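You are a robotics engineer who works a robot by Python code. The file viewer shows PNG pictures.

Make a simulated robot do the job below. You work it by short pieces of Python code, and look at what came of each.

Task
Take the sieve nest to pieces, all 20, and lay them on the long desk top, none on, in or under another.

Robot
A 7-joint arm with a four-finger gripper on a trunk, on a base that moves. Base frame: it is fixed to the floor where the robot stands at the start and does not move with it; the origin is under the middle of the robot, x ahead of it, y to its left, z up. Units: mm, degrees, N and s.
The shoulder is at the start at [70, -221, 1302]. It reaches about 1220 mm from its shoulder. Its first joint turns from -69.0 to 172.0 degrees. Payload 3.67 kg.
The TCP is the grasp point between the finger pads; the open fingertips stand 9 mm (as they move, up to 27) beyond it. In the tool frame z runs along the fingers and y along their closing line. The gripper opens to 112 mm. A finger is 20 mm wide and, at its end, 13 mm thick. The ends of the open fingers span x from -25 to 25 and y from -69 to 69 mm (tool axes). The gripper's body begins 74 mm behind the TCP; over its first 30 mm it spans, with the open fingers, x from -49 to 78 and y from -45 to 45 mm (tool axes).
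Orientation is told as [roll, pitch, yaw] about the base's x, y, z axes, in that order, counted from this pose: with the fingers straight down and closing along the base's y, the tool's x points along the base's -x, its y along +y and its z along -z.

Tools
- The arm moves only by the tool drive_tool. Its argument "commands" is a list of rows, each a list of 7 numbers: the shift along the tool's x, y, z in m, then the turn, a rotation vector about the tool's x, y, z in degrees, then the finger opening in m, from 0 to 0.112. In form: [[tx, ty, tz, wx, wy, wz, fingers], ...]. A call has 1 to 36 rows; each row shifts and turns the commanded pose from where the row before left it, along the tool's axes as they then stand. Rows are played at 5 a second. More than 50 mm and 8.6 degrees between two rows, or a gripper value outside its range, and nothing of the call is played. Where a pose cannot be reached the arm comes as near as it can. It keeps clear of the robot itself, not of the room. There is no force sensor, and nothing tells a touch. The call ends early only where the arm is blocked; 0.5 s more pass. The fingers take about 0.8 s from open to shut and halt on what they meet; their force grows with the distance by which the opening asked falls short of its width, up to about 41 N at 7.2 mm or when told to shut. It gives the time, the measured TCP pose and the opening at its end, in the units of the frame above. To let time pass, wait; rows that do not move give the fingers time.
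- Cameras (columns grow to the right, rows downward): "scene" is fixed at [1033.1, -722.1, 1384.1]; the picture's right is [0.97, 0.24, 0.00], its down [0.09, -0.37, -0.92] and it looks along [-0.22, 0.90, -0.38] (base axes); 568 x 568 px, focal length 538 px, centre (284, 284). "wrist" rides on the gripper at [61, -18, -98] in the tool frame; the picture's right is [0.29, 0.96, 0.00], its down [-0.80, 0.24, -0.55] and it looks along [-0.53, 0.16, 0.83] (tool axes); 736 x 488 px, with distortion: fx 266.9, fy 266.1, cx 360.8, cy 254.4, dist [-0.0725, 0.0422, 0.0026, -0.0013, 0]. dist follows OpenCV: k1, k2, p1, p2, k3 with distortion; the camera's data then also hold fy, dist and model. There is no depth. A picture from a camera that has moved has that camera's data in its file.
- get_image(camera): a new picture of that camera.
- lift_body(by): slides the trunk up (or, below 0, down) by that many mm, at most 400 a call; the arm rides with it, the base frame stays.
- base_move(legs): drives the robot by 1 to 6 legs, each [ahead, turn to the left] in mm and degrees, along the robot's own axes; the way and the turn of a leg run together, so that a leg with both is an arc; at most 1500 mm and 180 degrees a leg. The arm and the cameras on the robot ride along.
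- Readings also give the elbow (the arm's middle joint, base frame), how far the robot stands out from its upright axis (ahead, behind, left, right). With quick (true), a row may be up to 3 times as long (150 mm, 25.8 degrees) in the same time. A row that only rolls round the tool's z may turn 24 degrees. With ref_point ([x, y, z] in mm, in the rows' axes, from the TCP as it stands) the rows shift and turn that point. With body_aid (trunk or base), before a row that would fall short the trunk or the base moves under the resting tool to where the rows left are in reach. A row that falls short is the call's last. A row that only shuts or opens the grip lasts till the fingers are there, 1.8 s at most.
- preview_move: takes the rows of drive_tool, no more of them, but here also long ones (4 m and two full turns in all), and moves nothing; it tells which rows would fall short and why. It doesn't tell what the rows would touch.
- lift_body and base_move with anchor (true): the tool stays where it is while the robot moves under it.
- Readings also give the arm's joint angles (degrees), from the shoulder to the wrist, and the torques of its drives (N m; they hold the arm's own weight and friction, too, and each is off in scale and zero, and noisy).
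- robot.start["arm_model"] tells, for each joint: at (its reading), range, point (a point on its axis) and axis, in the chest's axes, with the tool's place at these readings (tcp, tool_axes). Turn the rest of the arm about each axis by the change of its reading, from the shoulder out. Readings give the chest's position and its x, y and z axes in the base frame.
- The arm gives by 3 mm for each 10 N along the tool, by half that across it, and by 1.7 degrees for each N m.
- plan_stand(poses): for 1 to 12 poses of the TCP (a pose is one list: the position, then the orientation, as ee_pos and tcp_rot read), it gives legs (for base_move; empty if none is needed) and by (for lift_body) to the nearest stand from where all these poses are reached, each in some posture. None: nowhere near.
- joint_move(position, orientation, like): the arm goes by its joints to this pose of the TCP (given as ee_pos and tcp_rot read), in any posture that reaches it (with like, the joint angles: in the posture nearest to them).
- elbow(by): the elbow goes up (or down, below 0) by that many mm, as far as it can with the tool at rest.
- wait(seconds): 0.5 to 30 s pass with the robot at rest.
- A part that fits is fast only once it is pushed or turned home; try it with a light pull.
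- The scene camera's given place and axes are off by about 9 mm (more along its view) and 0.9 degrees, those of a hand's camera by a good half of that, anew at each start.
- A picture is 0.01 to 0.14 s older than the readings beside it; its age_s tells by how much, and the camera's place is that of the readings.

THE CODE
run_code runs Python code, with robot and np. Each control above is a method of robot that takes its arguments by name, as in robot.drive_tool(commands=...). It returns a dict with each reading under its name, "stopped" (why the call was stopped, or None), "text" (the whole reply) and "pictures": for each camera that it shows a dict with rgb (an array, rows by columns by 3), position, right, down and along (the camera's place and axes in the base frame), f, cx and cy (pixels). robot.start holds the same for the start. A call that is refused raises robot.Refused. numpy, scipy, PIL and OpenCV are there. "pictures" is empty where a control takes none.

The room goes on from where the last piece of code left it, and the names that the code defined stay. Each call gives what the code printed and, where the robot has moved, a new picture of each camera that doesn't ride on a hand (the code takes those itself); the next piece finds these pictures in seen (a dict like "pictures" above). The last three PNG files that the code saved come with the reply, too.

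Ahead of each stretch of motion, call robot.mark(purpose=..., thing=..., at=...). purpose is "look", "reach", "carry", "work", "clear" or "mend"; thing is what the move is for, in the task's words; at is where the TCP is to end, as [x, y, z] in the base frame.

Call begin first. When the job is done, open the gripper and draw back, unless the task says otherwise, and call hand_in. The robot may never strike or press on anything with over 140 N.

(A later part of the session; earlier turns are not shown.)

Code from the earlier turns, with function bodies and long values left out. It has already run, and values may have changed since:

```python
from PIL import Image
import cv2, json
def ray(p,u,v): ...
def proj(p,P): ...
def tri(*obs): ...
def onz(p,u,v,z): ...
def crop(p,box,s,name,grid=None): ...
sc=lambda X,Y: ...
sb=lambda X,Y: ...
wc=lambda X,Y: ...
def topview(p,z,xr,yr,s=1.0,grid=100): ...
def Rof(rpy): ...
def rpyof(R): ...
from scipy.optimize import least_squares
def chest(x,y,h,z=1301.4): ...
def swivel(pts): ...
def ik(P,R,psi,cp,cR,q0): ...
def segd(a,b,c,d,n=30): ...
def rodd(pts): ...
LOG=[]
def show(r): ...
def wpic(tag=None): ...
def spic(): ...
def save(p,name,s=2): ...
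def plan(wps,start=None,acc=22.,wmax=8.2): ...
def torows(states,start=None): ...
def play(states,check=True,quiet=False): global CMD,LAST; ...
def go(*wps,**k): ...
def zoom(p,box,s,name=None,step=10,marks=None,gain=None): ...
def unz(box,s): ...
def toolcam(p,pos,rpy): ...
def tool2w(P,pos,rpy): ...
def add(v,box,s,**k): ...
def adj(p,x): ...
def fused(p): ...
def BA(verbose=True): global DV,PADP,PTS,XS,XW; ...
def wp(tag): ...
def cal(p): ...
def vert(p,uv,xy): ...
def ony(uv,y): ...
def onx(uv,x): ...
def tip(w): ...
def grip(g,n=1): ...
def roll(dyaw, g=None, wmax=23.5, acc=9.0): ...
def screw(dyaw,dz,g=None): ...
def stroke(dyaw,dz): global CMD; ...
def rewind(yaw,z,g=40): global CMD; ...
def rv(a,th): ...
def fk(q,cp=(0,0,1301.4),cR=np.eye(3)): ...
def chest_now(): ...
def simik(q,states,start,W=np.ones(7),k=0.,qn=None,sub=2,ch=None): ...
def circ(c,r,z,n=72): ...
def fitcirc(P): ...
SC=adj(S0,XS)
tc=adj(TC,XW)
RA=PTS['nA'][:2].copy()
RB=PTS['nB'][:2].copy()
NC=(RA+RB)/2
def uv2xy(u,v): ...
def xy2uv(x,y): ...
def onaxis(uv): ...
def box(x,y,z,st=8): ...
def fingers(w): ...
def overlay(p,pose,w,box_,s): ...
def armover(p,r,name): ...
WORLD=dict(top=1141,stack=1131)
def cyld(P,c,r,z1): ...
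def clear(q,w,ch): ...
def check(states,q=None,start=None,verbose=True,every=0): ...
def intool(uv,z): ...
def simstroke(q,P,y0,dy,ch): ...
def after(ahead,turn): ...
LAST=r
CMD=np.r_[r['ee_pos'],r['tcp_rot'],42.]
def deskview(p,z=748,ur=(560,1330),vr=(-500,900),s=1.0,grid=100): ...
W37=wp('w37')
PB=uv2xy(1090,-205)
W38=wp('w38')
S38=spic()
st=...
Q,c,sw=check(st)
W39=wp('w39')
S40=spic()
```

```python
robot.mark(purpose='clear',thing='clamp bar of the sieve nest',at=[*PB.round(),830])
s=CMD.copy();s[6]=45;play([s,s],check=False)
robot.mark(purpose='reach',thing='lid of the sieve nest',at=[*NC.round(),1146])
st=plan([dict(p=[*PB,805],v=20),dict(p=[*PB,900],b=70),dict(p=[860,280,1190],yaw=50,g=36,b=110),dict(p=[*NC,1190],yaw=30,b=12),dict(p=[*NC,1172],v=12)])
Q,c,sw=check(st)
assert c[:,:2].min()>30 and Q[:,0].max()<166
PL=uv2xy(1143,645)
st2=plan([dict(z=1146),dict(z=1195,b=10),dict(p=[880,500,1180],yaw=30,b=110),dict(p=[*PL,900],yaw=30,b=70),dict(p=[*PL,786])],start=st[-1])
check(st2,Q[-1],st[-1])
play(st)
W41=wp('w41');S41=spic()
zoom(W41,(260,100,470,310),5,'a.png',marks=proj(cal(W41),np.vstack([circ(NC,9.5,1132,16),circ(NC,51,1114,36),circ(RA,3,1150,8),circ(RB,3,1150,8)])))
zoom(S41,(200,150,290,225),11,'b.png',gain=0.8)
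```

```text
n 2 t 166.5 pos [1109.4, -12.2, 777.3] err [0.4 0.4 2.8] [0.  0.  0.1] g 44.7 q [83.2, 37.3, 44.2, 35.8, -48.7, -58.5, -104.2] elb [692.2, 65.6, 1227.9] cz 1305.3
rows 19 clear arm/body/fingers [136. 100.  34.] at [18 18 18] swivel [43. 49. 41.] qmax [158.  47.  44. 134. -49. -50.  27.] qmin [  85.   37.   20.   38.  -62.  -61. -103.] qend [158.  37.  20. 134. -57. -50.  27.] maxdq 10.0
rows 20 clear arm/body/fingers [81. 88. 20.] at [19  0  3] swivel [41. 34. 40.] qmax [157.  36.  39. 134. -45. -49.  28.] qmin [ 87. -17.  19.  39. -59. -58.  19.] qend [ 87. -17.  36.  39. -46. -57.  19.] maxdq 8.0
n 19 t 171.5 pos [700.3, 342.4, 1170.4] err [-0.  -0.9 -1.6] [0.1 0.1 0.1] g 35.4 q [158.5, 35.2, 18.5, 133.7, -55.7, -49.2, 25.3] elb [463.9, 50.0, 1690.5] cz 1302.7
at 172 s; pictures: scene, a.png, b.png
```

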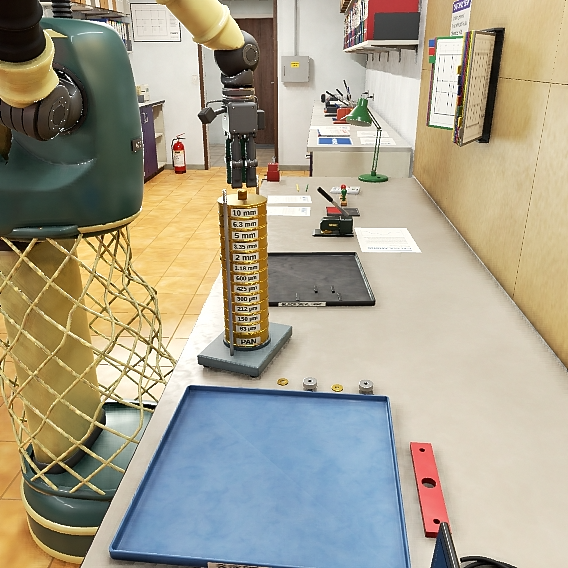

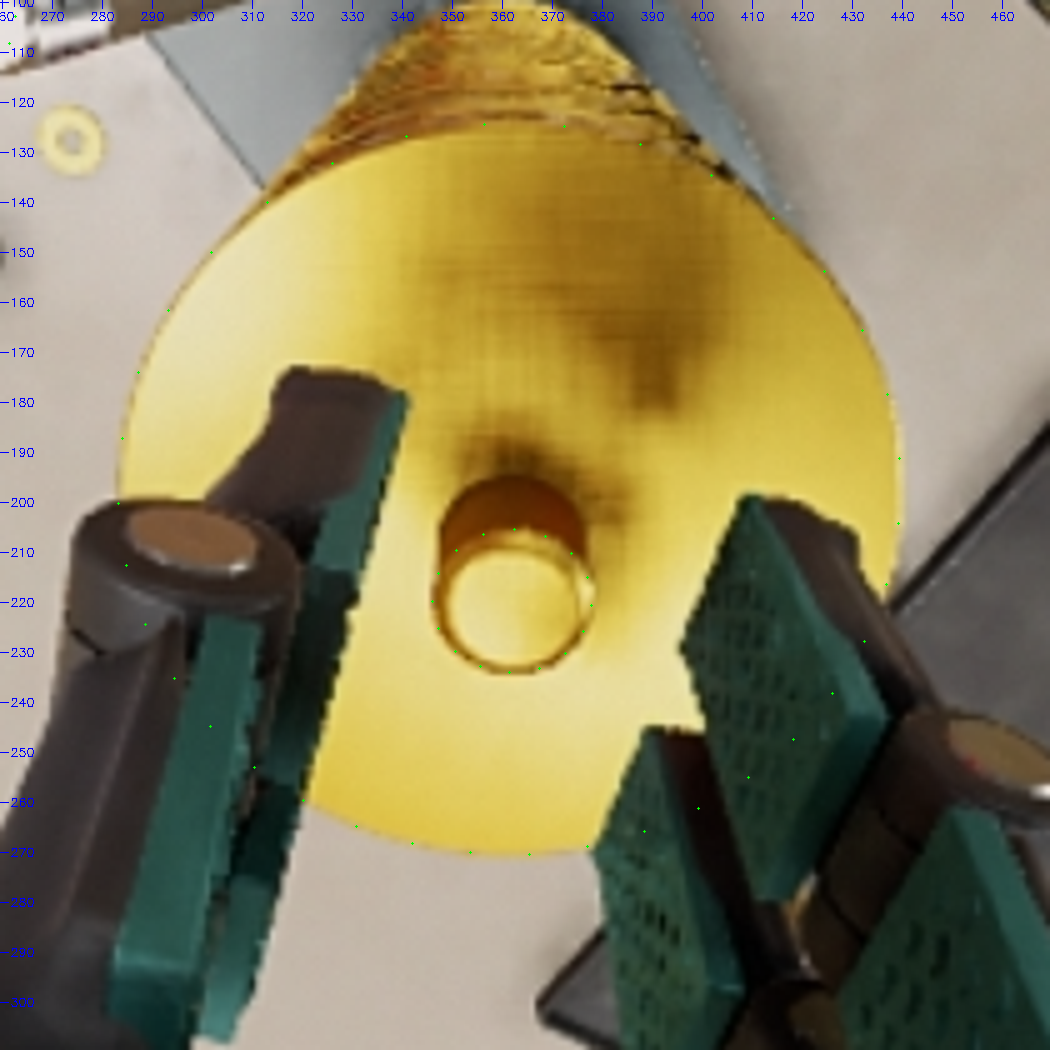

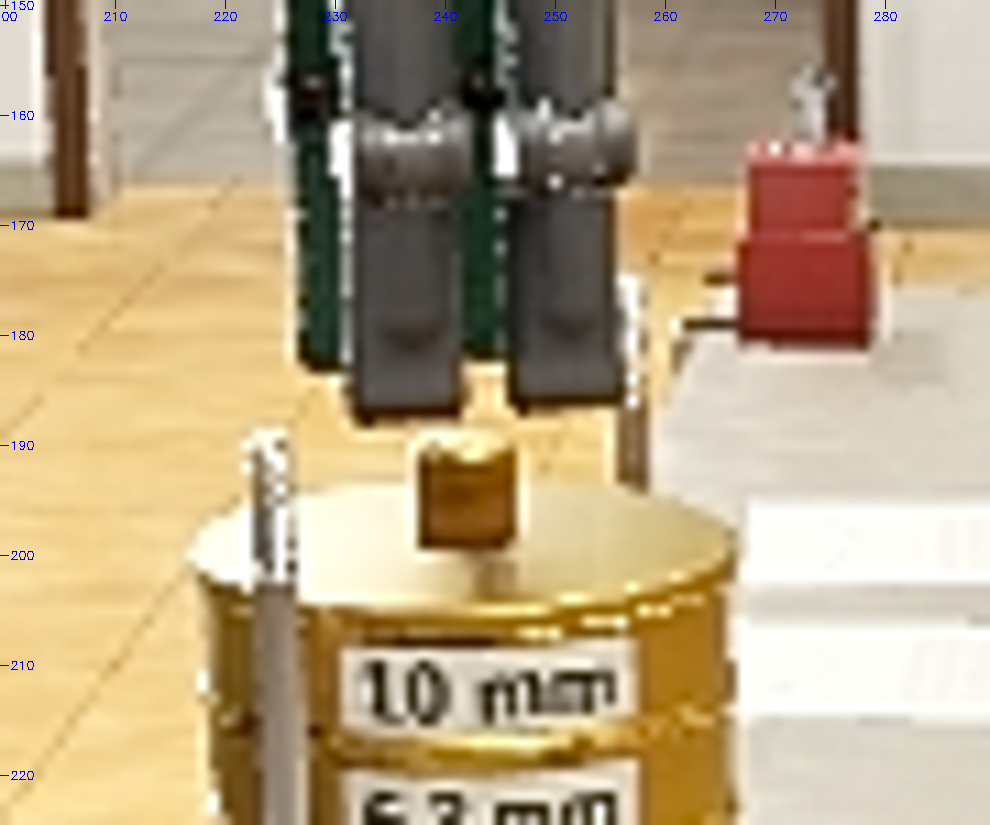

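```python
go(dict(z=1147,v=10));grip(8)
assert 12<LAST['grip_width']<21
ZG=LAST['ee_pos'][2]
robot.mark(purpose='carry',thing='lid of the sieve nest',at=[*PL.round(),790])
go(dict(z=1157,v=4),dict(z=1192,v=14));print(LAST['joint torques'])
W42=wp('w42');S42=spic()
zoom(S42,(200,150,290,235),11,'b.png',gain=0.8,marks=proj(SC,np.vstack([circ(NC,51,1114+LAST['ee_pos'][2]-ZG,36),circ(NC,51,1110,36)])))
zoom(W42,(240,80,490,330),4,'a.png')
```

```text
n 3 t 172.7 pos [701.5, 343.9, 1148.9] err [1.2 0.6 1.9] [ 0.1 -0.1  0.1] g 35.4 q [156.1, 34.2, 17.8, 134.2, -58.1, -46.1, 27.1] elb [479.3, 58.9, 1688.5] cz 1302.0
n 1 t 173.9 pos [701.5, 343.2, 1147.0] err [ 1.2 -0.1  0. ] [ 0.1 -0.1  0.1] g 17.1 q [156.1, 34.2, 17.7, 134.2, -58.2, -46.1, 27.1] elb [479.3, 58.9, 1688.5] cz 1302.0
n 6 t 175.6 pos [699.3, 343.9, 1193.1] err [-1.   0.6  1.1] [ 0.1 -0.   0.1] g 17.1 q [160.5, 36.0, 19.4, 133.3, -53.7, -51.7, 24.2] elb [447.5, 41.4, 1694.8] cz 1302.7
[25.99, -15.57, 13.03, -8.75, 0.13, 0.1, 0.16]
at 176 s; pictures: scene, b.png, a.png
```

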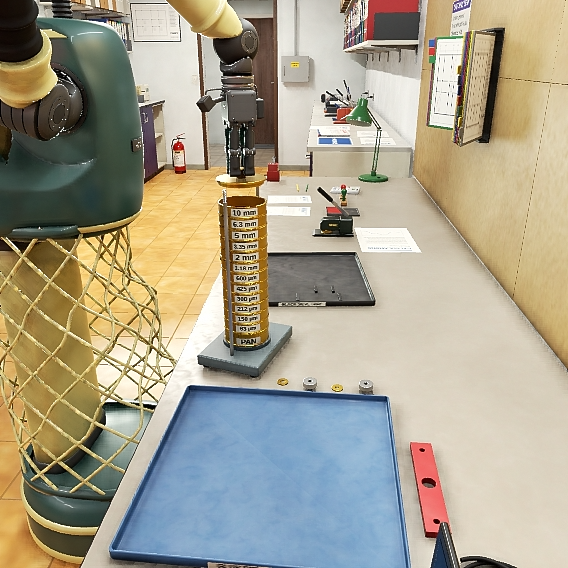

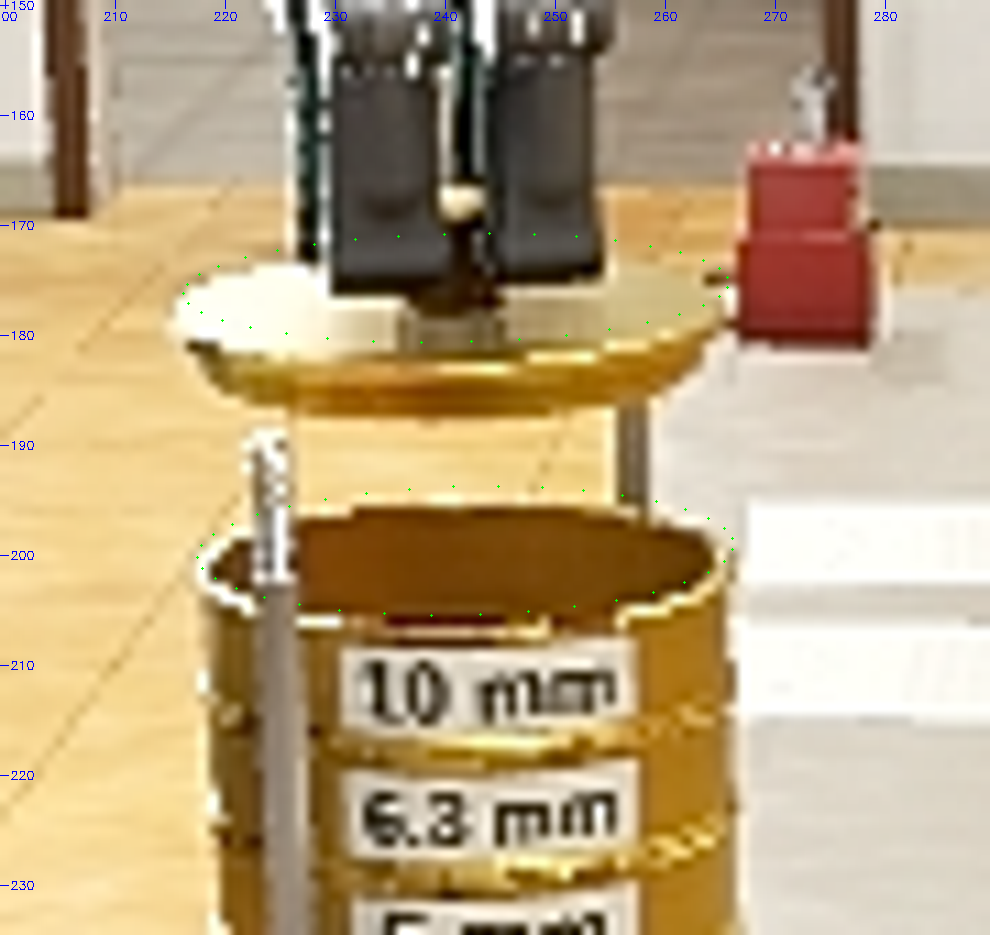

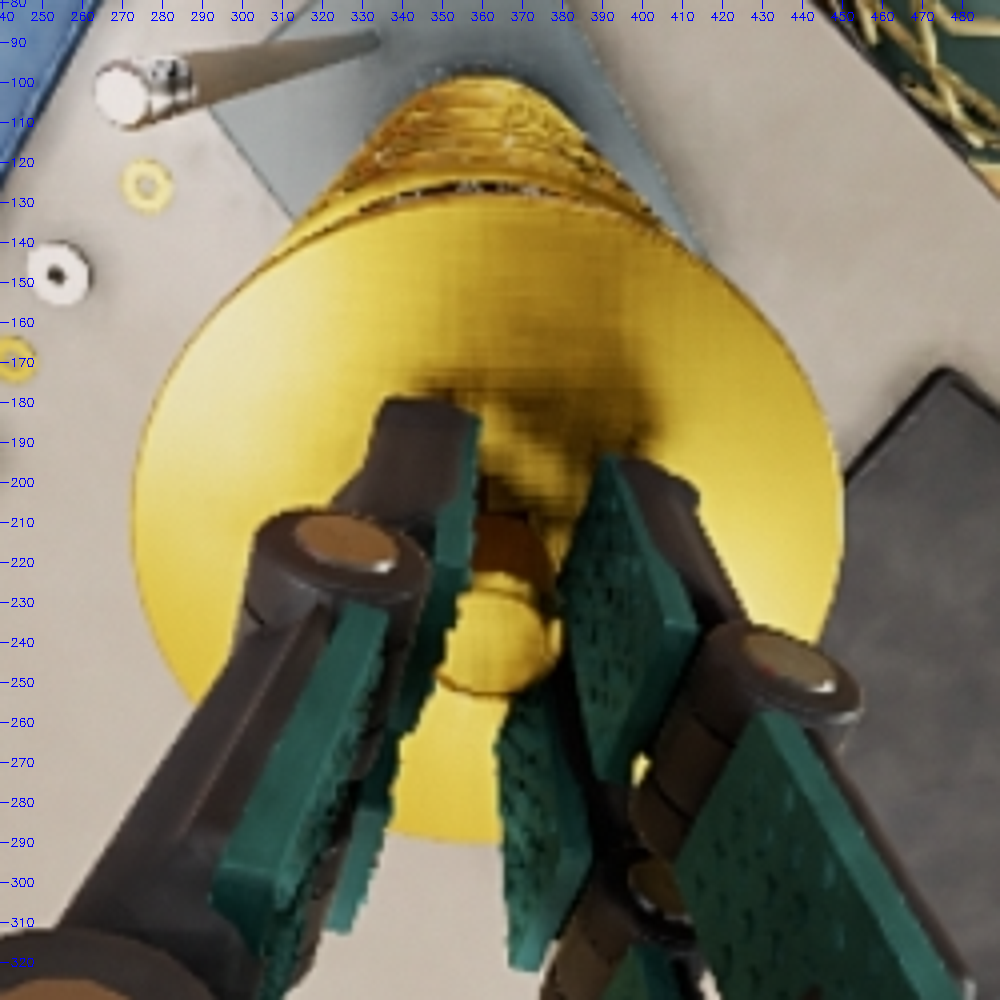

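```python
WORLD['stack']=1110
st=plan([dict(p=[770,350,1210],b=40,v=30),dict(p=[900,520,1150],yaw=10,b=110),dict(p=[*PL,900],yaw=-10,b=70),dict(p=[*PL,802]),dict(z=791.5,v=4)],acc=18)
Q,c,sw=check(st);assert c[:,:2].min()>30 and Q[:,0].max()<166 and Q[:,1].min()>-20
play(st);print(LAST['joint torques'])
W43=wp('w43');S43=spic();save(W43,'a.png');zoom(S43,(340,220,450,320),9,'b.png')
```

```text
rows 22 clear arm/body/fingers [106. 122.  51.] at [21  0  0] swivel [41. 26. 29.] qmax [160.  36.  32. 132. -33. -48.  57.] qmin [ 90. -20.  20.  40. -53. -55.  21.] qend [ 90. -20.  27.  40. -34. -55.  56.] maxdq 8.0
n 22 t 180.1 pos [1012.8, 834.4, 795.3] err [-0.8  0.7  3.8] [-0.1 -0.1 -0. ] g 17.1 q [89.7, -20.2, 26.2, 40.1, -33.1, -54.5, 55.5] elb [714.5, 558.7, 1270.2] cz 1304.3
[52.77, 0.51, 7.37, -10.26, 0.02, 0.41, 0.13]
at 180 s; pictures: scene, a.png, b.png
```

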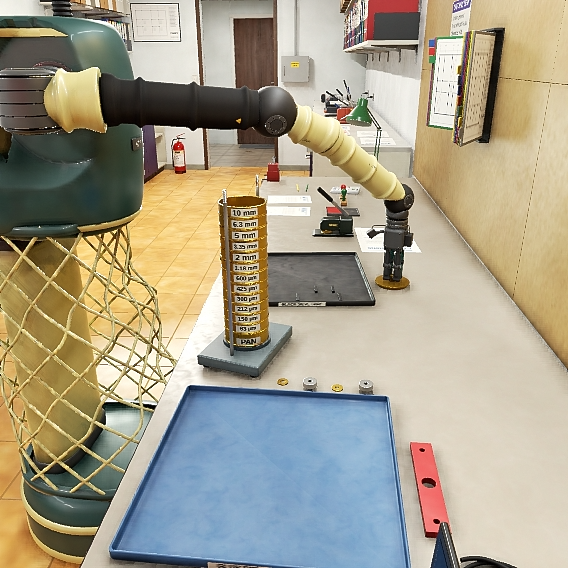

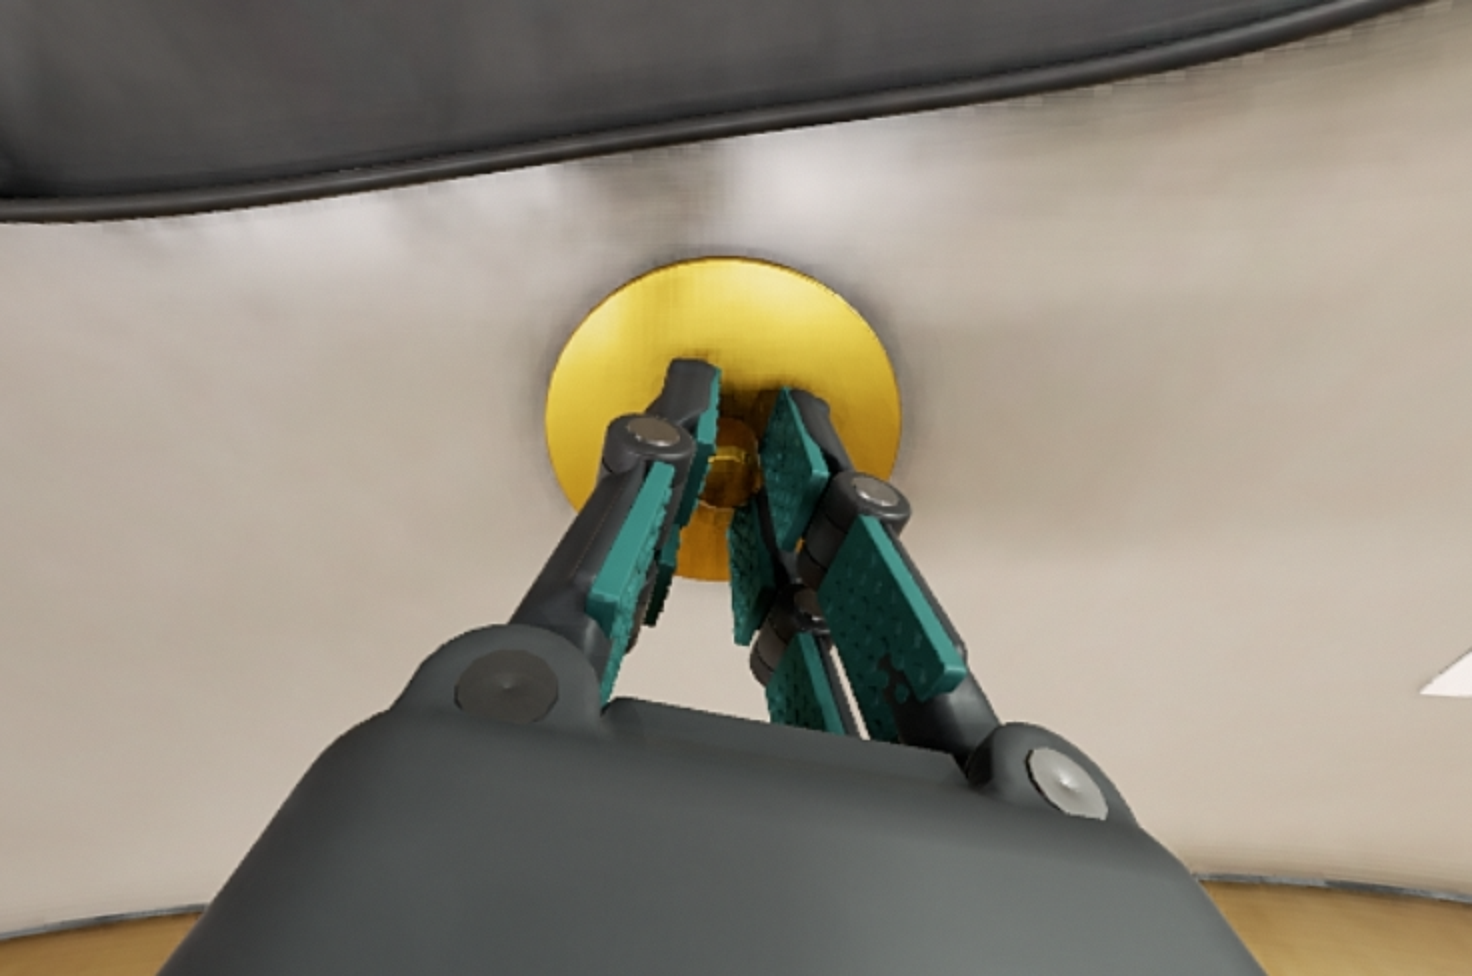

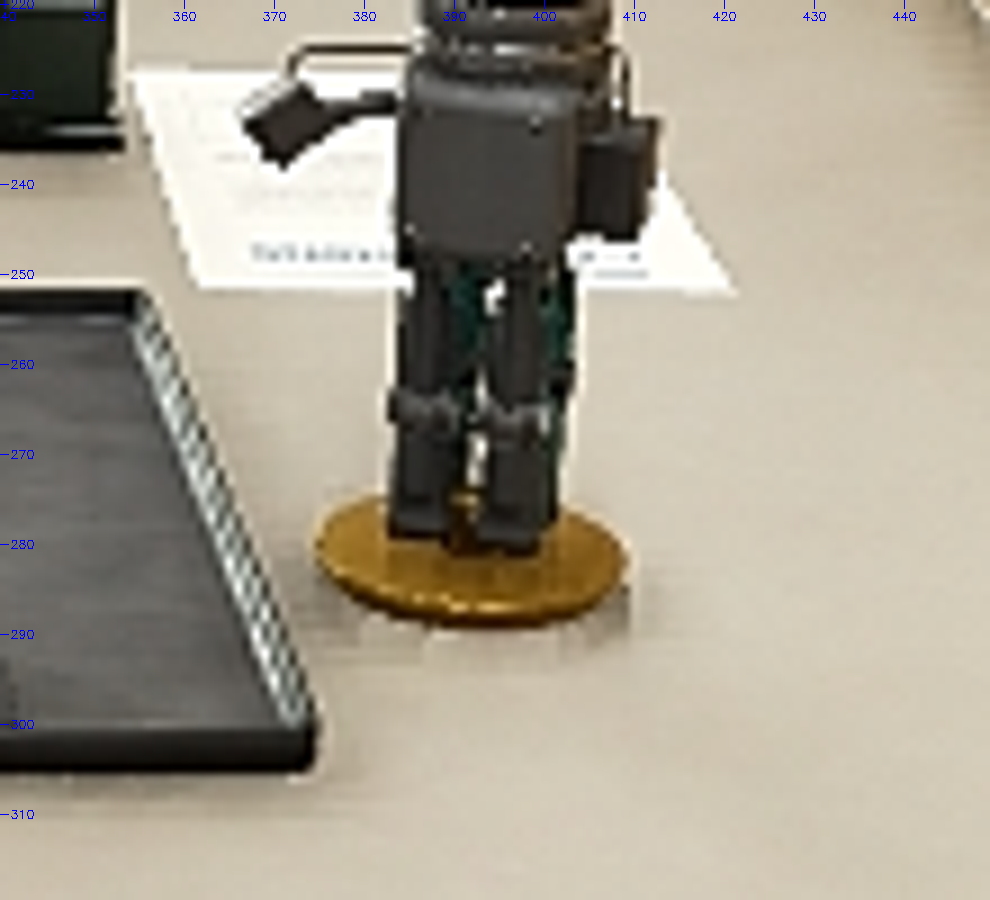

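```python
def feats(r):
    p,R,pts,axs=fk(r['joint angles'],np.array(r['chest position']),np.array(r['chest axes']).T)
    zt=lambda P,n:np.array([np.cross(axs[j],(P-pts[j])/1000)[2] if j<n else 0 for j in range(4)])
    return np.stack([zt(pts[3],3),zt(pts[5],4)],1),zt(p,4),np.array(r['joint torques'][:4])
D=[feats(r) for c_,r in LOG]
def tfit():
    def f(x): return np.concatenate([x[2:6]*(A@x[:2])+x[6:10]-t for A,b,t in D]+[[(x[2]-1)*100]])
    return least_squares(f,np.r_[20,30,1,1,1,1,0,0,0,0],loss='cauchy',f_scale=.7).x
TM=tfit();print(TM.round(2))
def Fz(r=None):
    A,b,t=feats(r or LAST);e=(t-TM[6:10])/TM[2:6]-A@TM[:2];return round(float(-(e@b)/(b@b)),1)
print([(int(c_[2]),round(r['ee_pos'][2]-c_[2],1),Fz(r)) for c_,r in LOG])
```

```text
[51.72 35.13  1.    0.97  0.99  1.08 -0.11 -0.82  2.44  1.23]
[(1280, np.float64(0.6), 0.9), (1192, np.float64(-0.4), -0.7), (1155, np.float64(0.5), -2.3), (1155, np.float64(1.7), 1.7), (1155, np.float64(2.1), 3.8), (1158, np.float64(-1.2), -1.6), (1161, np.float64(-3.7), -8.3), (1157, np.float64(-0.1), -1.0), (1162, np.float64(-3.8), -10.0), (1158, np.float64(0.6), -1.5), (1163, np.float64(-3.9), -3.2), (1159, np.float64(0.3), -1.1), (1164, np.float64(-3.8), -13.7), (1160, np.float64(0.3), 0.5), (1165, np.float64(-1.7), -1.0), (1168, np.float64(-2.1), -1.2), (812, np.float64(0.7), -2.4), (775, np.float64(2.1), 3.9), (776, np.float64(0.9), 0.8), (1182, np.float64(-1.0), 0.7), (1148, np.float64(5.2), 18.0), (1152, np.float64(1.1), 10.2), (1186, np.float64(-2.0), 0.3), (774, np.float64(1.1), 3.0), (775, np.float64(0.5), 5.9), (1200, np.float64(-0.9), 0.8), (1180, np.float64(-0.1), 0.8), (1156, np.float64(-1.1), -0.7), (1158, np.float64(-1.0), 5.6), (1157, np.float64(-0.5), 1.5), (1162, np.float64(-4.9), -1.5), (1158, np.float64(-2.4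), 1.2), (1163, np.float64(-5.4), -6.6), (1160, np.float64(-3.0), 0.7), (1165, np.float64(-5.9), -4.2), (1161, np.float64(-3.4), 1.8), (1166, np.float64(-3.8), 1.8), (1169, np.float64(-3.8), 0.9), (774, np.float64(2.9), 6.9), (773, np.float64(4.4), 12.7), (776, np.float64(1.7), 5.3), (1178, np.float64(-1.8), 0.0), (1152, np.float64(3.0), 9.6), (1153, np.float64(-0.6), 7.8), (1186, np.float64(-0.9), -1.8), (775, np.float64(2.7), 6.3), (795, np.float64(-0.7), -2.5), (779, np.float64(2.2), 4.9), (779, np.float64(2.0), 8.3), (775, np.float64(2.3), 7.2), (776, np.float64(1.4), 5.6), (1175, np.float64(-0.2), -0.2), (1144, np.float64(-1.3), -1.3), (1144, np.float64(-2.0), 2.2), (1158, np.float64(-3.2), -2.1), (800, np.float64(3.3), -3.9), (774, np.float64(2.9), 0.2), (774, np.float64(2.8), -0.2), (1172, np.float64(-1.6), -1.7), (1147, np.float64(1.9), -0.7), (1147, np.float64(0.0), -1.4), (1192, np.float64(1.1), -2.3), (791, np.float64(3.8), 1.2)]
at 180 s; pictures: none, as the robot has not moved
```

```python
robot.mark(purpose='clear',thing='lid of the sieve nest',at=[*PL.round(),850])
s=CMD.copy();s[6]=34;play([s,s],check=False)
YN=-63.3
robot.mark(purpose='reach',thing='10 mm sieve',at=[*NC.round(),1104])
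st=plan([dict(p=[*PL,825],v=20),dict(p=[*PL,900],b=60),dict(p=[850,440,1180],yaw=-50,g=112,b=110),dict(p=[*NC,1178],yaw=YN,b=15),dict(p=[*NC,1138],v=18)])
Q,c,sw=check(st)
assert c[:,:2].min()>20 and c[:,2].min()>8 and Q[:,0].max()<166
play(st)
W44=wp('w44');S44=spic()
zoom(W44,(220,80,520,370),4,'a.png',marks=proj(cal(W44),np.vstack([circ(NC,51,1110,36),circ(RA,3,1150,8),circ(RB,3,1150,8)])))
zoom(S44,(190,130,300,235),9,'b.png',gain=0.8)
```

```text
n 2 t 180.9 pos [1014.5, 833.3, 791.7] err [ 0.9 -0.4  0.2] [-0.1 -0.1 -0. ] g 34.2 q [89.5, -20.2, 26.1, 40.0, -33.2, -54.4, 55.4] elb [715.4, 558.0, 1265.2] cz 1304.1
rows 21 clear arm/body/fingers [106.  71.  37.] at [20 20 20] swivel [28. 17. 11.] qmax [163.  12.  29. 134. -24. -28.  90.] qmin [ 91. -20.   3.  41. -33. -55.  56.] qend [159.  11.   3. 134. -25. -28.  90.] maxdq 9.0
n 21 t 185.6 pos [701.3, 345.1, 1138.7] err [1.  1.8 0.7] [-0.  -0.1  0.1] g 111.6 q [159.4, 11.3, 3.6, 134.3, -26.3, -27.9, 90.9] elb [466.9, 241.5, 1768.5] cz 1303.5
at 186 s; pictures: scene, a.png, b.png
```

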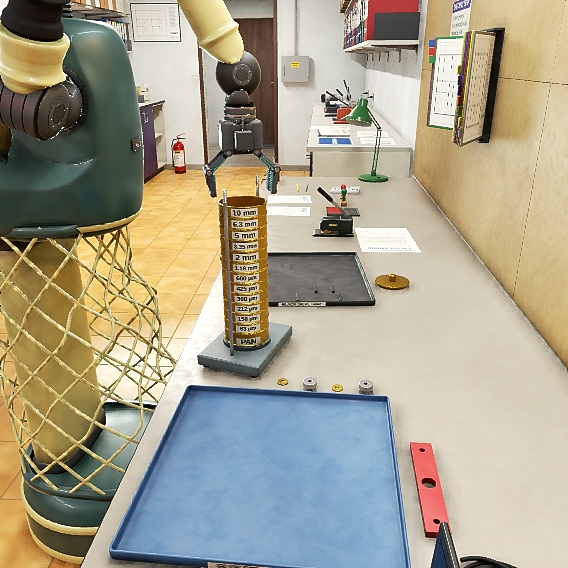

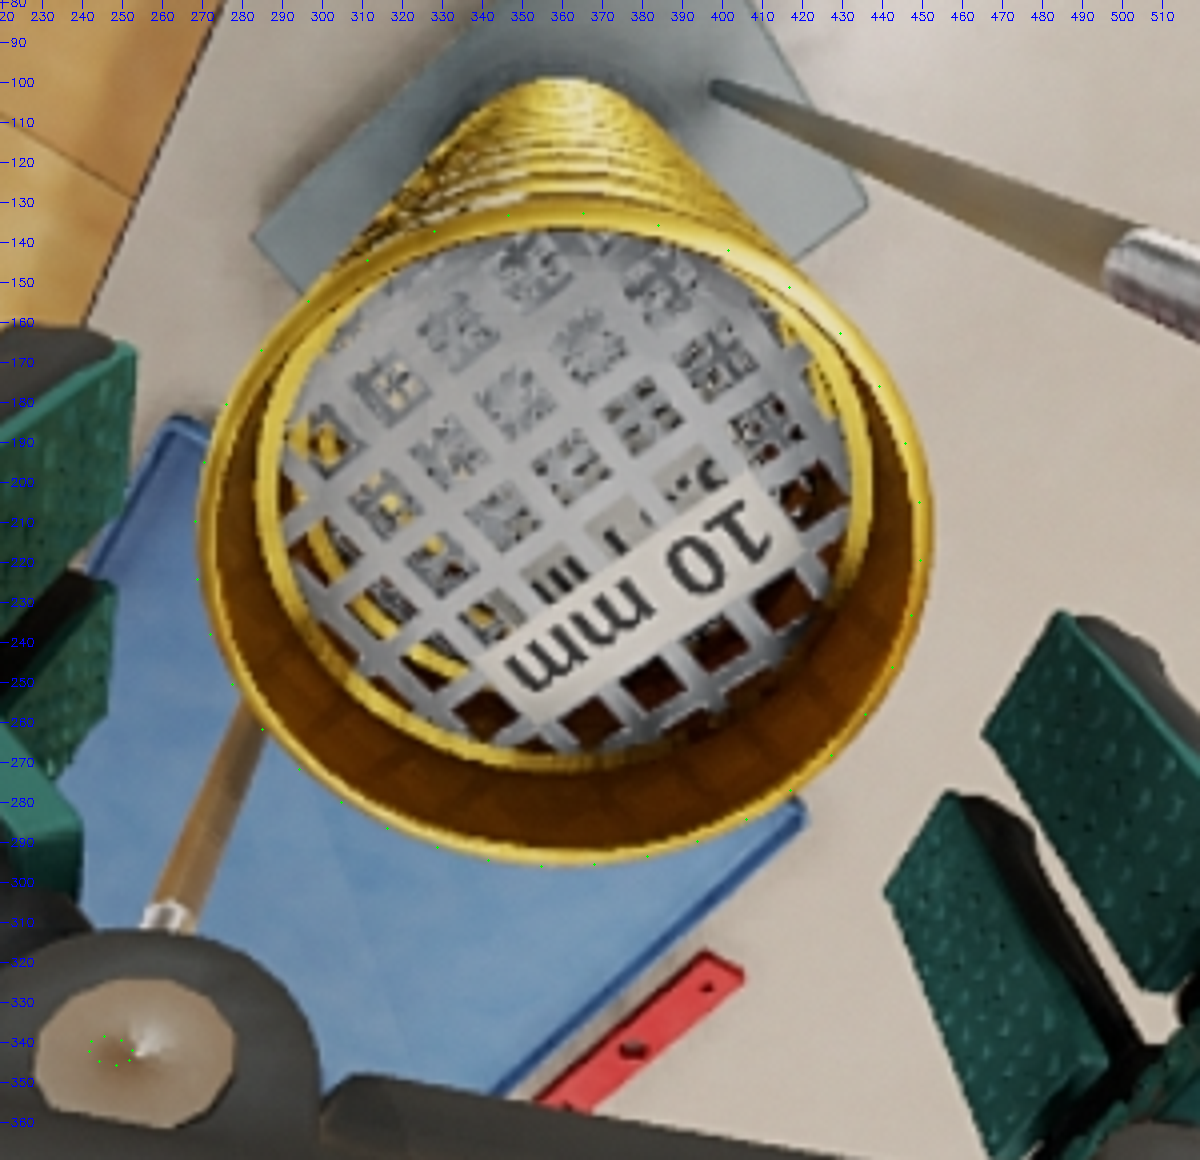

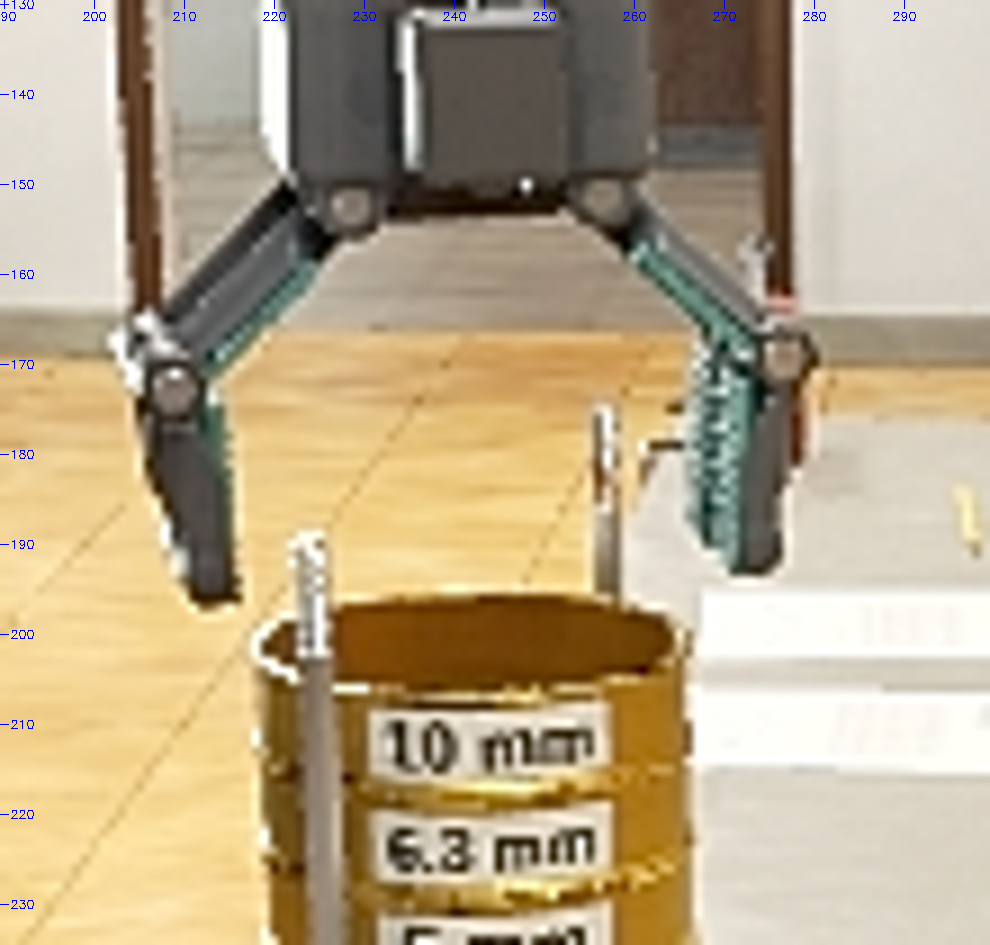

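```python
def rimfit(p,zt,c0=(0,0),name=None):
    rgb=cv2.GaussianBlur(p['rgb'].astype('f4'),(0,0),0.6);Y=(rgb[...,0]+rgb[...,1])/2-rgb[...,2];Y=Y/(rgb.mean(2)+40)
    rs=np.arange(44,59,.1);out=[]
    for a in np.radians(np.arange(62,283,4.)):
        P=np.stack([c0[0]+rs*np.cos(a),c0[1]+rs*np.sin(a),np.full(len(rs),zt)],1);uv=proj(tc,P).astype('f4')
        y=cv2.remap(Y,uv[None,:,0],uv[None,:,1],cv2.INTER_LINEAR)[0];g=y[:-10]-y[10:];i=g.argmax()
        if g[i]>0.12: out.append(P[i+5])
    P=np.array(out)
    s=least_squares(lambda x:np.linalg.norm(P[:,:2]-x[:2],axis=1)-x[2],[*c0,51.],loss='cauchy',f_scale=.3)
    inl=int((np.abs(s.fun)<.6).sum())
    if name: zoom(p,(230,90,510,340),4,name,marks=proj(tc,circ(s.x[:2],s.x[2],zt,48)))
    return s.x.round(1),inl,len(P)
for zt in(26,29,32): print(zt,rimfit(W44,zt,name='a.png' if zt==29 else None))
print(Rof(CMD[3:6]).T@(np.r_[NC,1110]-LAST['ee_pos']))
```

```text
26 (array([ 1. , -0.6, 50.3]), 52, 56)
29 (array([-0.6, -0.1, 51.5]), 54, 56)
32 (array([-2. ,  0.3, 52.6]), 54, 56)
[-1.19153327 -1.71414742 28.7       ]
at 186 s; pictures: a.png
```

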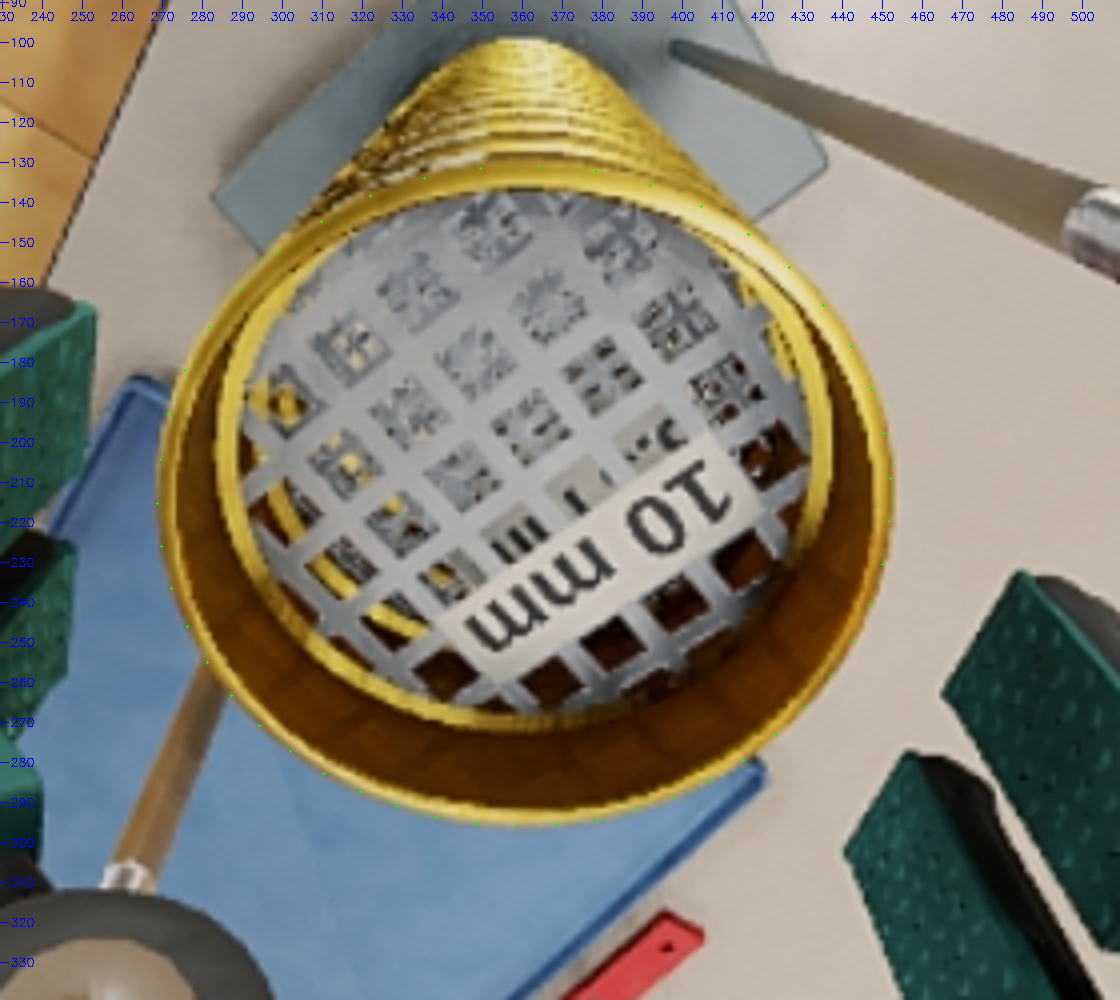

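```python
go(dict(z=1108,v=12));print(Fz())
grip(94);print(Fz())
W45=wp('w45');ZG=LAST['ee_pos'][2]
assert 97<LAST['grip_width']<105
SLOT=[(1172,527),(1203,409),(1210,290),(1203,171),(1180,53),(1152,-62),(1070,404),(1072,286),(1070,168),(938,404),(940,286),(938,168),(803,395)]
PS=uv2xy(*SLOT[0])
robot.mark(purpose='carry',thing='10 mm sieve',at=[*PS.round(),780])
go(dict(z=1118,v=5),dict(z=1135,v=14));print(Fz())
W46=wp('w46');S46=spic()
Image.fromarray(np.hstack([zoom(w,(230,90,510,360),3) for w in(W45,W46)])).save('a.png')
zoom(S46,(190,150,300,245),10,'b.png',gain=0.8)
print(rimfit(W46,0))
```

```text
n 3 t 186.5 pos [702.6, 345.1, 1107.8] err [ 2.3  1.8 -0.2] [0.  0.  0.1] g 111.6 q [156.0, 10.4, 3.0, 134.6, -27.4, -24.0, 91.8] elb [496.7, 253.4, 1757.4] cz 1302.0
-2.5
n 1 t 187.3 pos [702.3, 345.0, 1108.2] err [2.  1.7 0.2] [0.  0.  0.1] g 103.2 q [156.0, 10.4, 3.0, 134.6, -27.4, -24.0, 91.7] elb [497.1, 253.1, 1752.8] cz 1302.0
-1.5
n 4 t 188.6 pos [700.6, 342.2, 1134.9] err [ 0.3 -1.1 -0.1] [0.  0.  0.1] g 103.2 q [159.3, 11.6, 3.6, 134.5, -26.9, -27.7, 91.4] elb [468.3, 242.2, 1765.0] cz 1302.3
-2.7
(array([ 0.3,  0.3, 52. ]), 48, 56)
at 189 s; pictures: scene, a.png, b.png
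```

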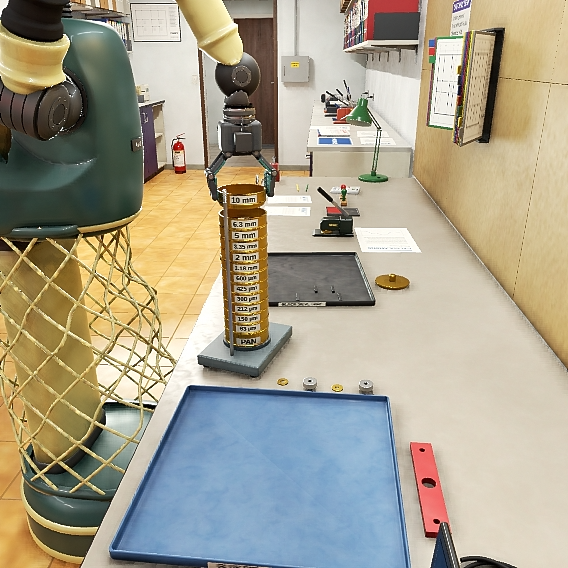

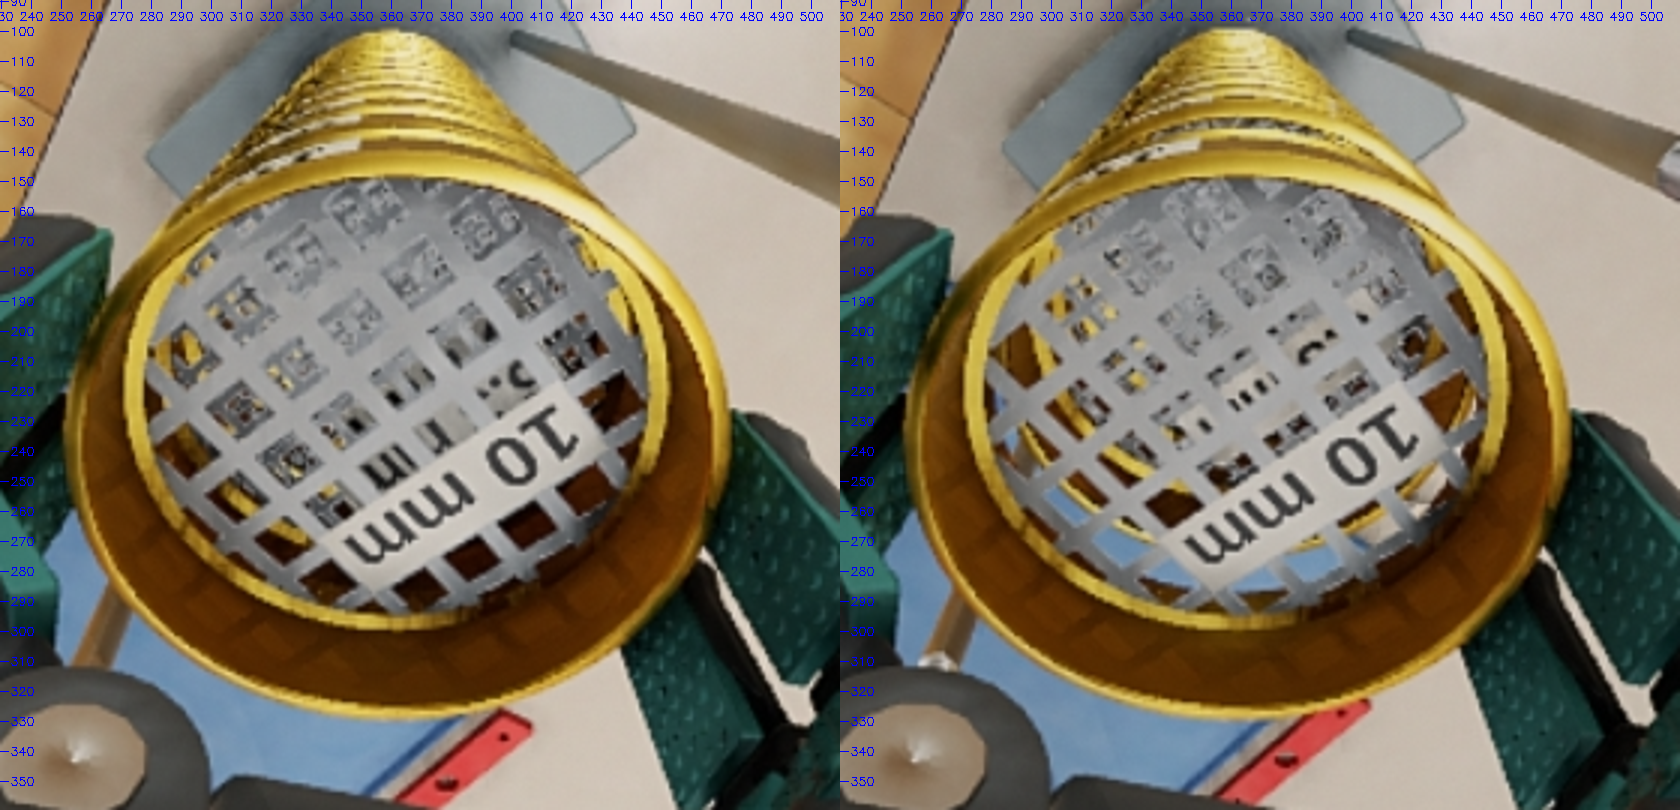

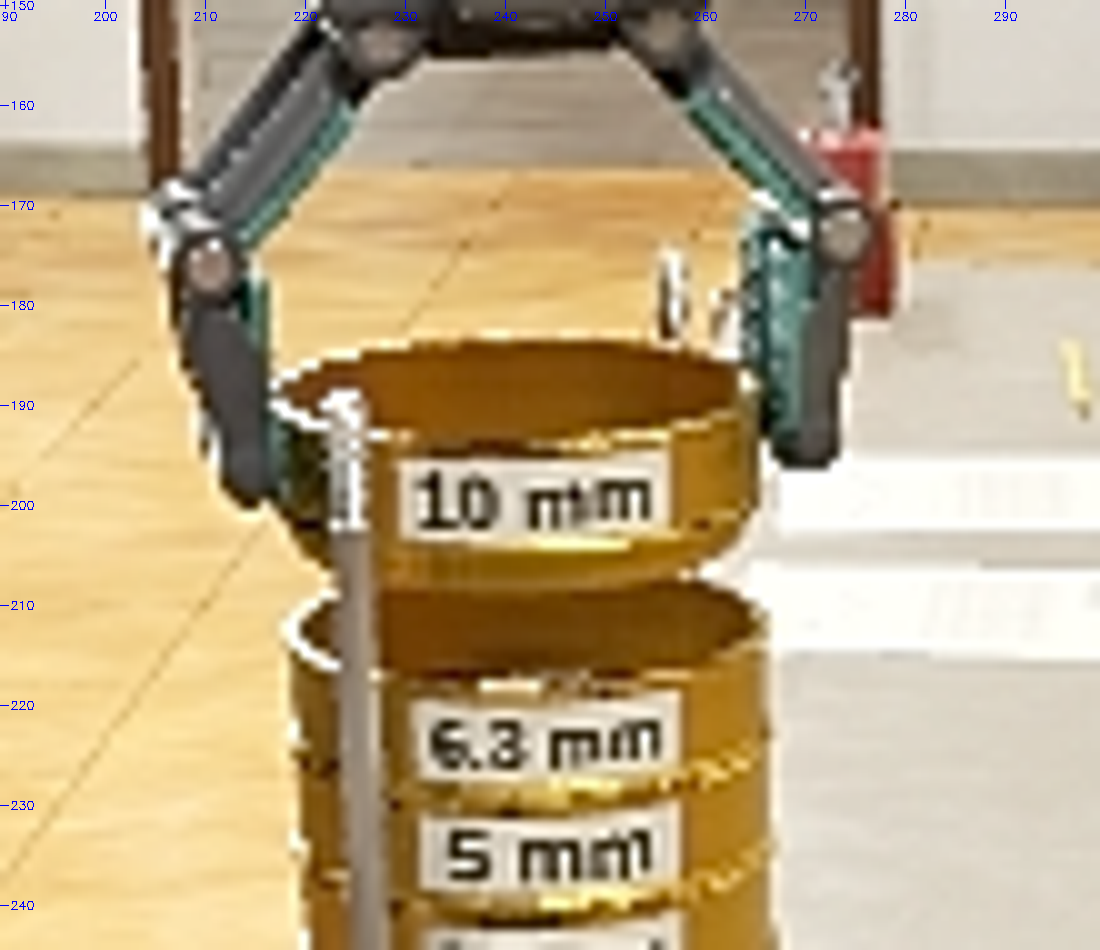

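```python
EX=np.array([np.cos(np.radians(-8.3)),np.sin(np.radians(-8.3))])
NAMES=['10 mm','6.3 mm','5 mm','3.35 mm','2 mm','1.18 mm','600 um','425 um','300 um','212 um','150 um','63 um','PAN']
RIM=lambda i:1109.-24*i
HELD=np.vstack([circ((0,0),52,z,48) for z in(-1,12,23)]+[circ((0,0),47,32,48)])
def heldclear(states):
    d=[]
    for s in states:
        P=HELD@Rof(s[3:6]).T+s[:3];d.append(min(cyld(P,RA,4,1150).min(),cyld(P,RB,4,1150).min()))
    return round(min(d),1)
def dense(states,start,n=4):
    S=[np.array(start,float)]+list(states);return [a+(b-a)*(k+1)/n for a,b in zip(S[:-1],S[1:]) for k in range(n)]
YG=-74.;YP=-80.
def carry_path(i,start,zp=778.5,lift=True,yp=None):
    P=uv2xy(*SLOT[i]);c=start[:2];zt=max(RIM(i)+40,1110);yp=YP if yp is None else yp
    w=[dict(z=start[2]+11,v=5)] if lift else []
    w+=[dict(p=[*c,zt],yaw=YG-3,b=28,v=44),dict(p=[*(c+EX*(150 if i<9 else 130)),zt+5],yaw=YP,b=75,v=40),dict(p=[*P,890],yaw=yp,b=75,v=46),dict(p=[*P,zp+10],v=40),dict(z=zp,v=4)]
    return plan(w,start=start,acc=18)
def back_path(j,i,start):
    P=start[:2];zt=max(RIM(i)+45,1110)
    w=[dict(z=start[2]+28,v=16),dict(p=[*P,890],b=65),dict(p=[*(NC+EX*(150 if j<9 else 130)),zt+5],yaw=YP,b=75),dict(p=[*NC,zt],yaw=YG-3,b=22,v=40),dict(p=[*NC,RIM(i)+28],yaw=YG,v=44)]
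    return plan(w,start=start,acc=18)
def simall(i0,q,s,lift0=True,n=13):
    for i in range(i0,n):
        WORLD['stack']=RIM(i+1) if i<12 else 785
        st=carry_path(i,s,lift=lift0 or i>i0);d=dense(st,s,2);Q,c,sw=check(d,q,s,verbose=False)
        print(NAMES[i],'carry n',len(st),'clr',c.min(0).round(0),heldclear(d),'psi',sw[0].round(0),sw[-1].round(0),'q1max',Q[:,0].max().round(0),'q2min',Q[:,1].min().round(0),'q4min',Q[:,3].min().round(0),'qend',Q[-1].round(0),'dq',np.abs(np.diff(Q,axis=0)).max().round(0)*2)
        if i==12: break
        q=Q[-1];s=st[-1].copy();s[6]=112
        st=back_path(i,i+1,s);st+=plan([dict(z=RIM(i+1)-1,v=12)],start=st[-1]);d=dense(st,s,2);Q,c,sw=check(d,q,s,verbose=False)
        print('     back n',len(st),'clr',c.min(0).round(0),'psi',sw[-1].round(0),'q1max',Q[:,0].max().round(0),'qend',Q[-1].round(0),'dq',np.abs(np.diff(Q,axis=0)).max().round(0)*2)
        q=Q[-1];s=st[-1].copy();s[6]=103
s=CMD.copy();s[6]=103
simall(0,np.array(LAST['joint angles']),s,False)
```

```text
10 mm carry n 23 clr [103.  69.  28.] 22.3 psi 12.0 11.0 q1max 160.0 q2min -18.0 q4min 44.0 qend [ 92. -18.  11.  44. -13. -49. 111.] dq 8.0
     back n 23 clr [62. 30. 25.] psi 8.0 q1max 158.0 qend [153.   8.   2. 135. -23. -20.  99.] dq 8.0
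6.3 mm carry n 23 clr [64. 32. 26.] 22.3 psi 8.0 12.0 q1max 157.0 q2min -10.0 q4min 42.0 qend [ 91. -10.  11.  42. -14. -50. 104.] dq 8.0
     back n 22 clr [46. 22. 23.] psi 7.0 q1max 155.0 qend [150.   7.   1. 135. -23. -17.  99.] dq 10.0
5 mm carry n 22 clr [48. 22. 25.] 22.3 psi 7.0 12.0 q1max 155.0 q2min -2.0 q4min 43.0 qend [ 92.  -2.  12.  43. -15. -50.  97.] dq 8.0
     back n 22 clr [35. 22. 24.] psi 5.0 q1max 155.0 qend [147.   6.   1. 135. -24. -13.  99.] dq 10.0
3.35 mm carry n 22 clr [36. 22. 24.] 22.2 psi 6.0 13.0 q1max 155.0 q2min 6.0 q4min 43.0 qend [ 92.   6.  12.  43. -17. -50.  90.] dq 10.0
     back n 22 clr [29. 22. 24.] psi 4.0 q1max 156.0 qend [144.   5.   0. 134. -24. -10. 100.] dq 10.0
2 mm carry n 23 clr [30. 22. 24.] 22.3 psi 4.0 14.0 q1max 155.0 q2min 5.0 q4min 44.0 qend [ 92.  14.  13.  44. -18. -50.  83.] dq 10.0
     back n 22 clr [29. 22. 24.] psi 3.0 q1max 155.0 qend [141.   4.  -0. 134. -25.  -8. 100.] dq 10.0
1.18 mm carry n 24 clr [29. 22. 24.] 22.2 psi 3.0 15.0 q1max 155.0 q2min 4.0 q4min 40.0 qend [ 91.  21.  14.  40. -18. -52.  75.] dq 10.0
     back n 23 clr [29. 22. 24.] psi 2.0 q1max 156.0 qend [138.   3.  -1. 133. -25.  -5. 101.] dq 10.0
600 um carry n 24 clr [29. 22. 25.] 22.2 psi 2.0 8.0 q1max 155.0 q2min -10.0 q4min 75.0 qend [105. -10.  10.  75. -15. -30. 110.] dq 6.0
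     back n 23 clr [28. 22. 23.] psi 1.0 q1max 155.0 qend [134.   2.  -1. 132. -25.  -2. 102.] dq 6.0
425 um carry n 23 clr [29. 22. 25.] 22.2 psi 1.0 10.0 q1max 155.0 q2min -0.0 q4min 77.0 qend [105.  -0.   9.  77. -18. -29. 103.] dq 6.0
     back n 22 clr [27. 22. 23.] psi 0.0 q1max 156.0 qend [131.   2.  -1. 131. -25.  -0. 102.] dq 6.0
300 um carry n 23 clr [27. 22. 25.] 22.2 psi 0.0 11.0 q1max 155.0 q2min 2.0 q4min 76.0 qend [105.   9.   8.  76. -21. -30.  96.] dq 6.0
     back n 22 clr [27. 22. 23.] psi -1.0 q1max 155.0 qend [128.   1.  -2. 130. -25.   2. 102.] dq 6.0
212 um carry n 24 clr [27. 22. 25.] 22.2 psi -1.0 4.0 q1max 155.0 q2min -13.0 q4min 97.0 qend [112. -13.   9.  97. -15. -14. 115.] dq 6.0
     back n 23 clr [26. 22. 24.] psi -2.0 q1max 155.0 qend [125.   0.  -2. 129. -26.   4. 103.] dq 6.0
150 um carry n 23 clr [26. 22. 24.] 22.2 psi -2.0 5.0 q1max 155.0 q2min -2.0 q4min 99.0 qend [112.  -2.   6.  99. -20. -13. 108.] dq 6.0
     back n 22 clr [23. 22. 23.] psi -3.0 q1max 155.0 qend [122.  -1.  -3. 127. -26.   6. 103.] dq 6.0
63 um carry n 23 clr [24. 22. 24.] 22.2 psi -3.0 7.0 q1max 155.0 q2min -1.0 q4min 98.0 qend [111.   9.   3.  98. -24. -15. 101.] dq 6.0
     back n 22 clr [21. 22. 23.] psi -4.0 q1max 156.0 qend [119.  -1.  -3. 126. -25.   8. 104.] dq 6.0
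PAN carry n 25 clr [11.  5. -4.] 4.5 psi -4.0 -0.0 q1max 155.0 q2min -17.0 q4min 115.0 qend [115. -17.   8. 115. -14.   1. 118.] dq 6.0
at 189 s; pictures: none, as the robot has not moved
```

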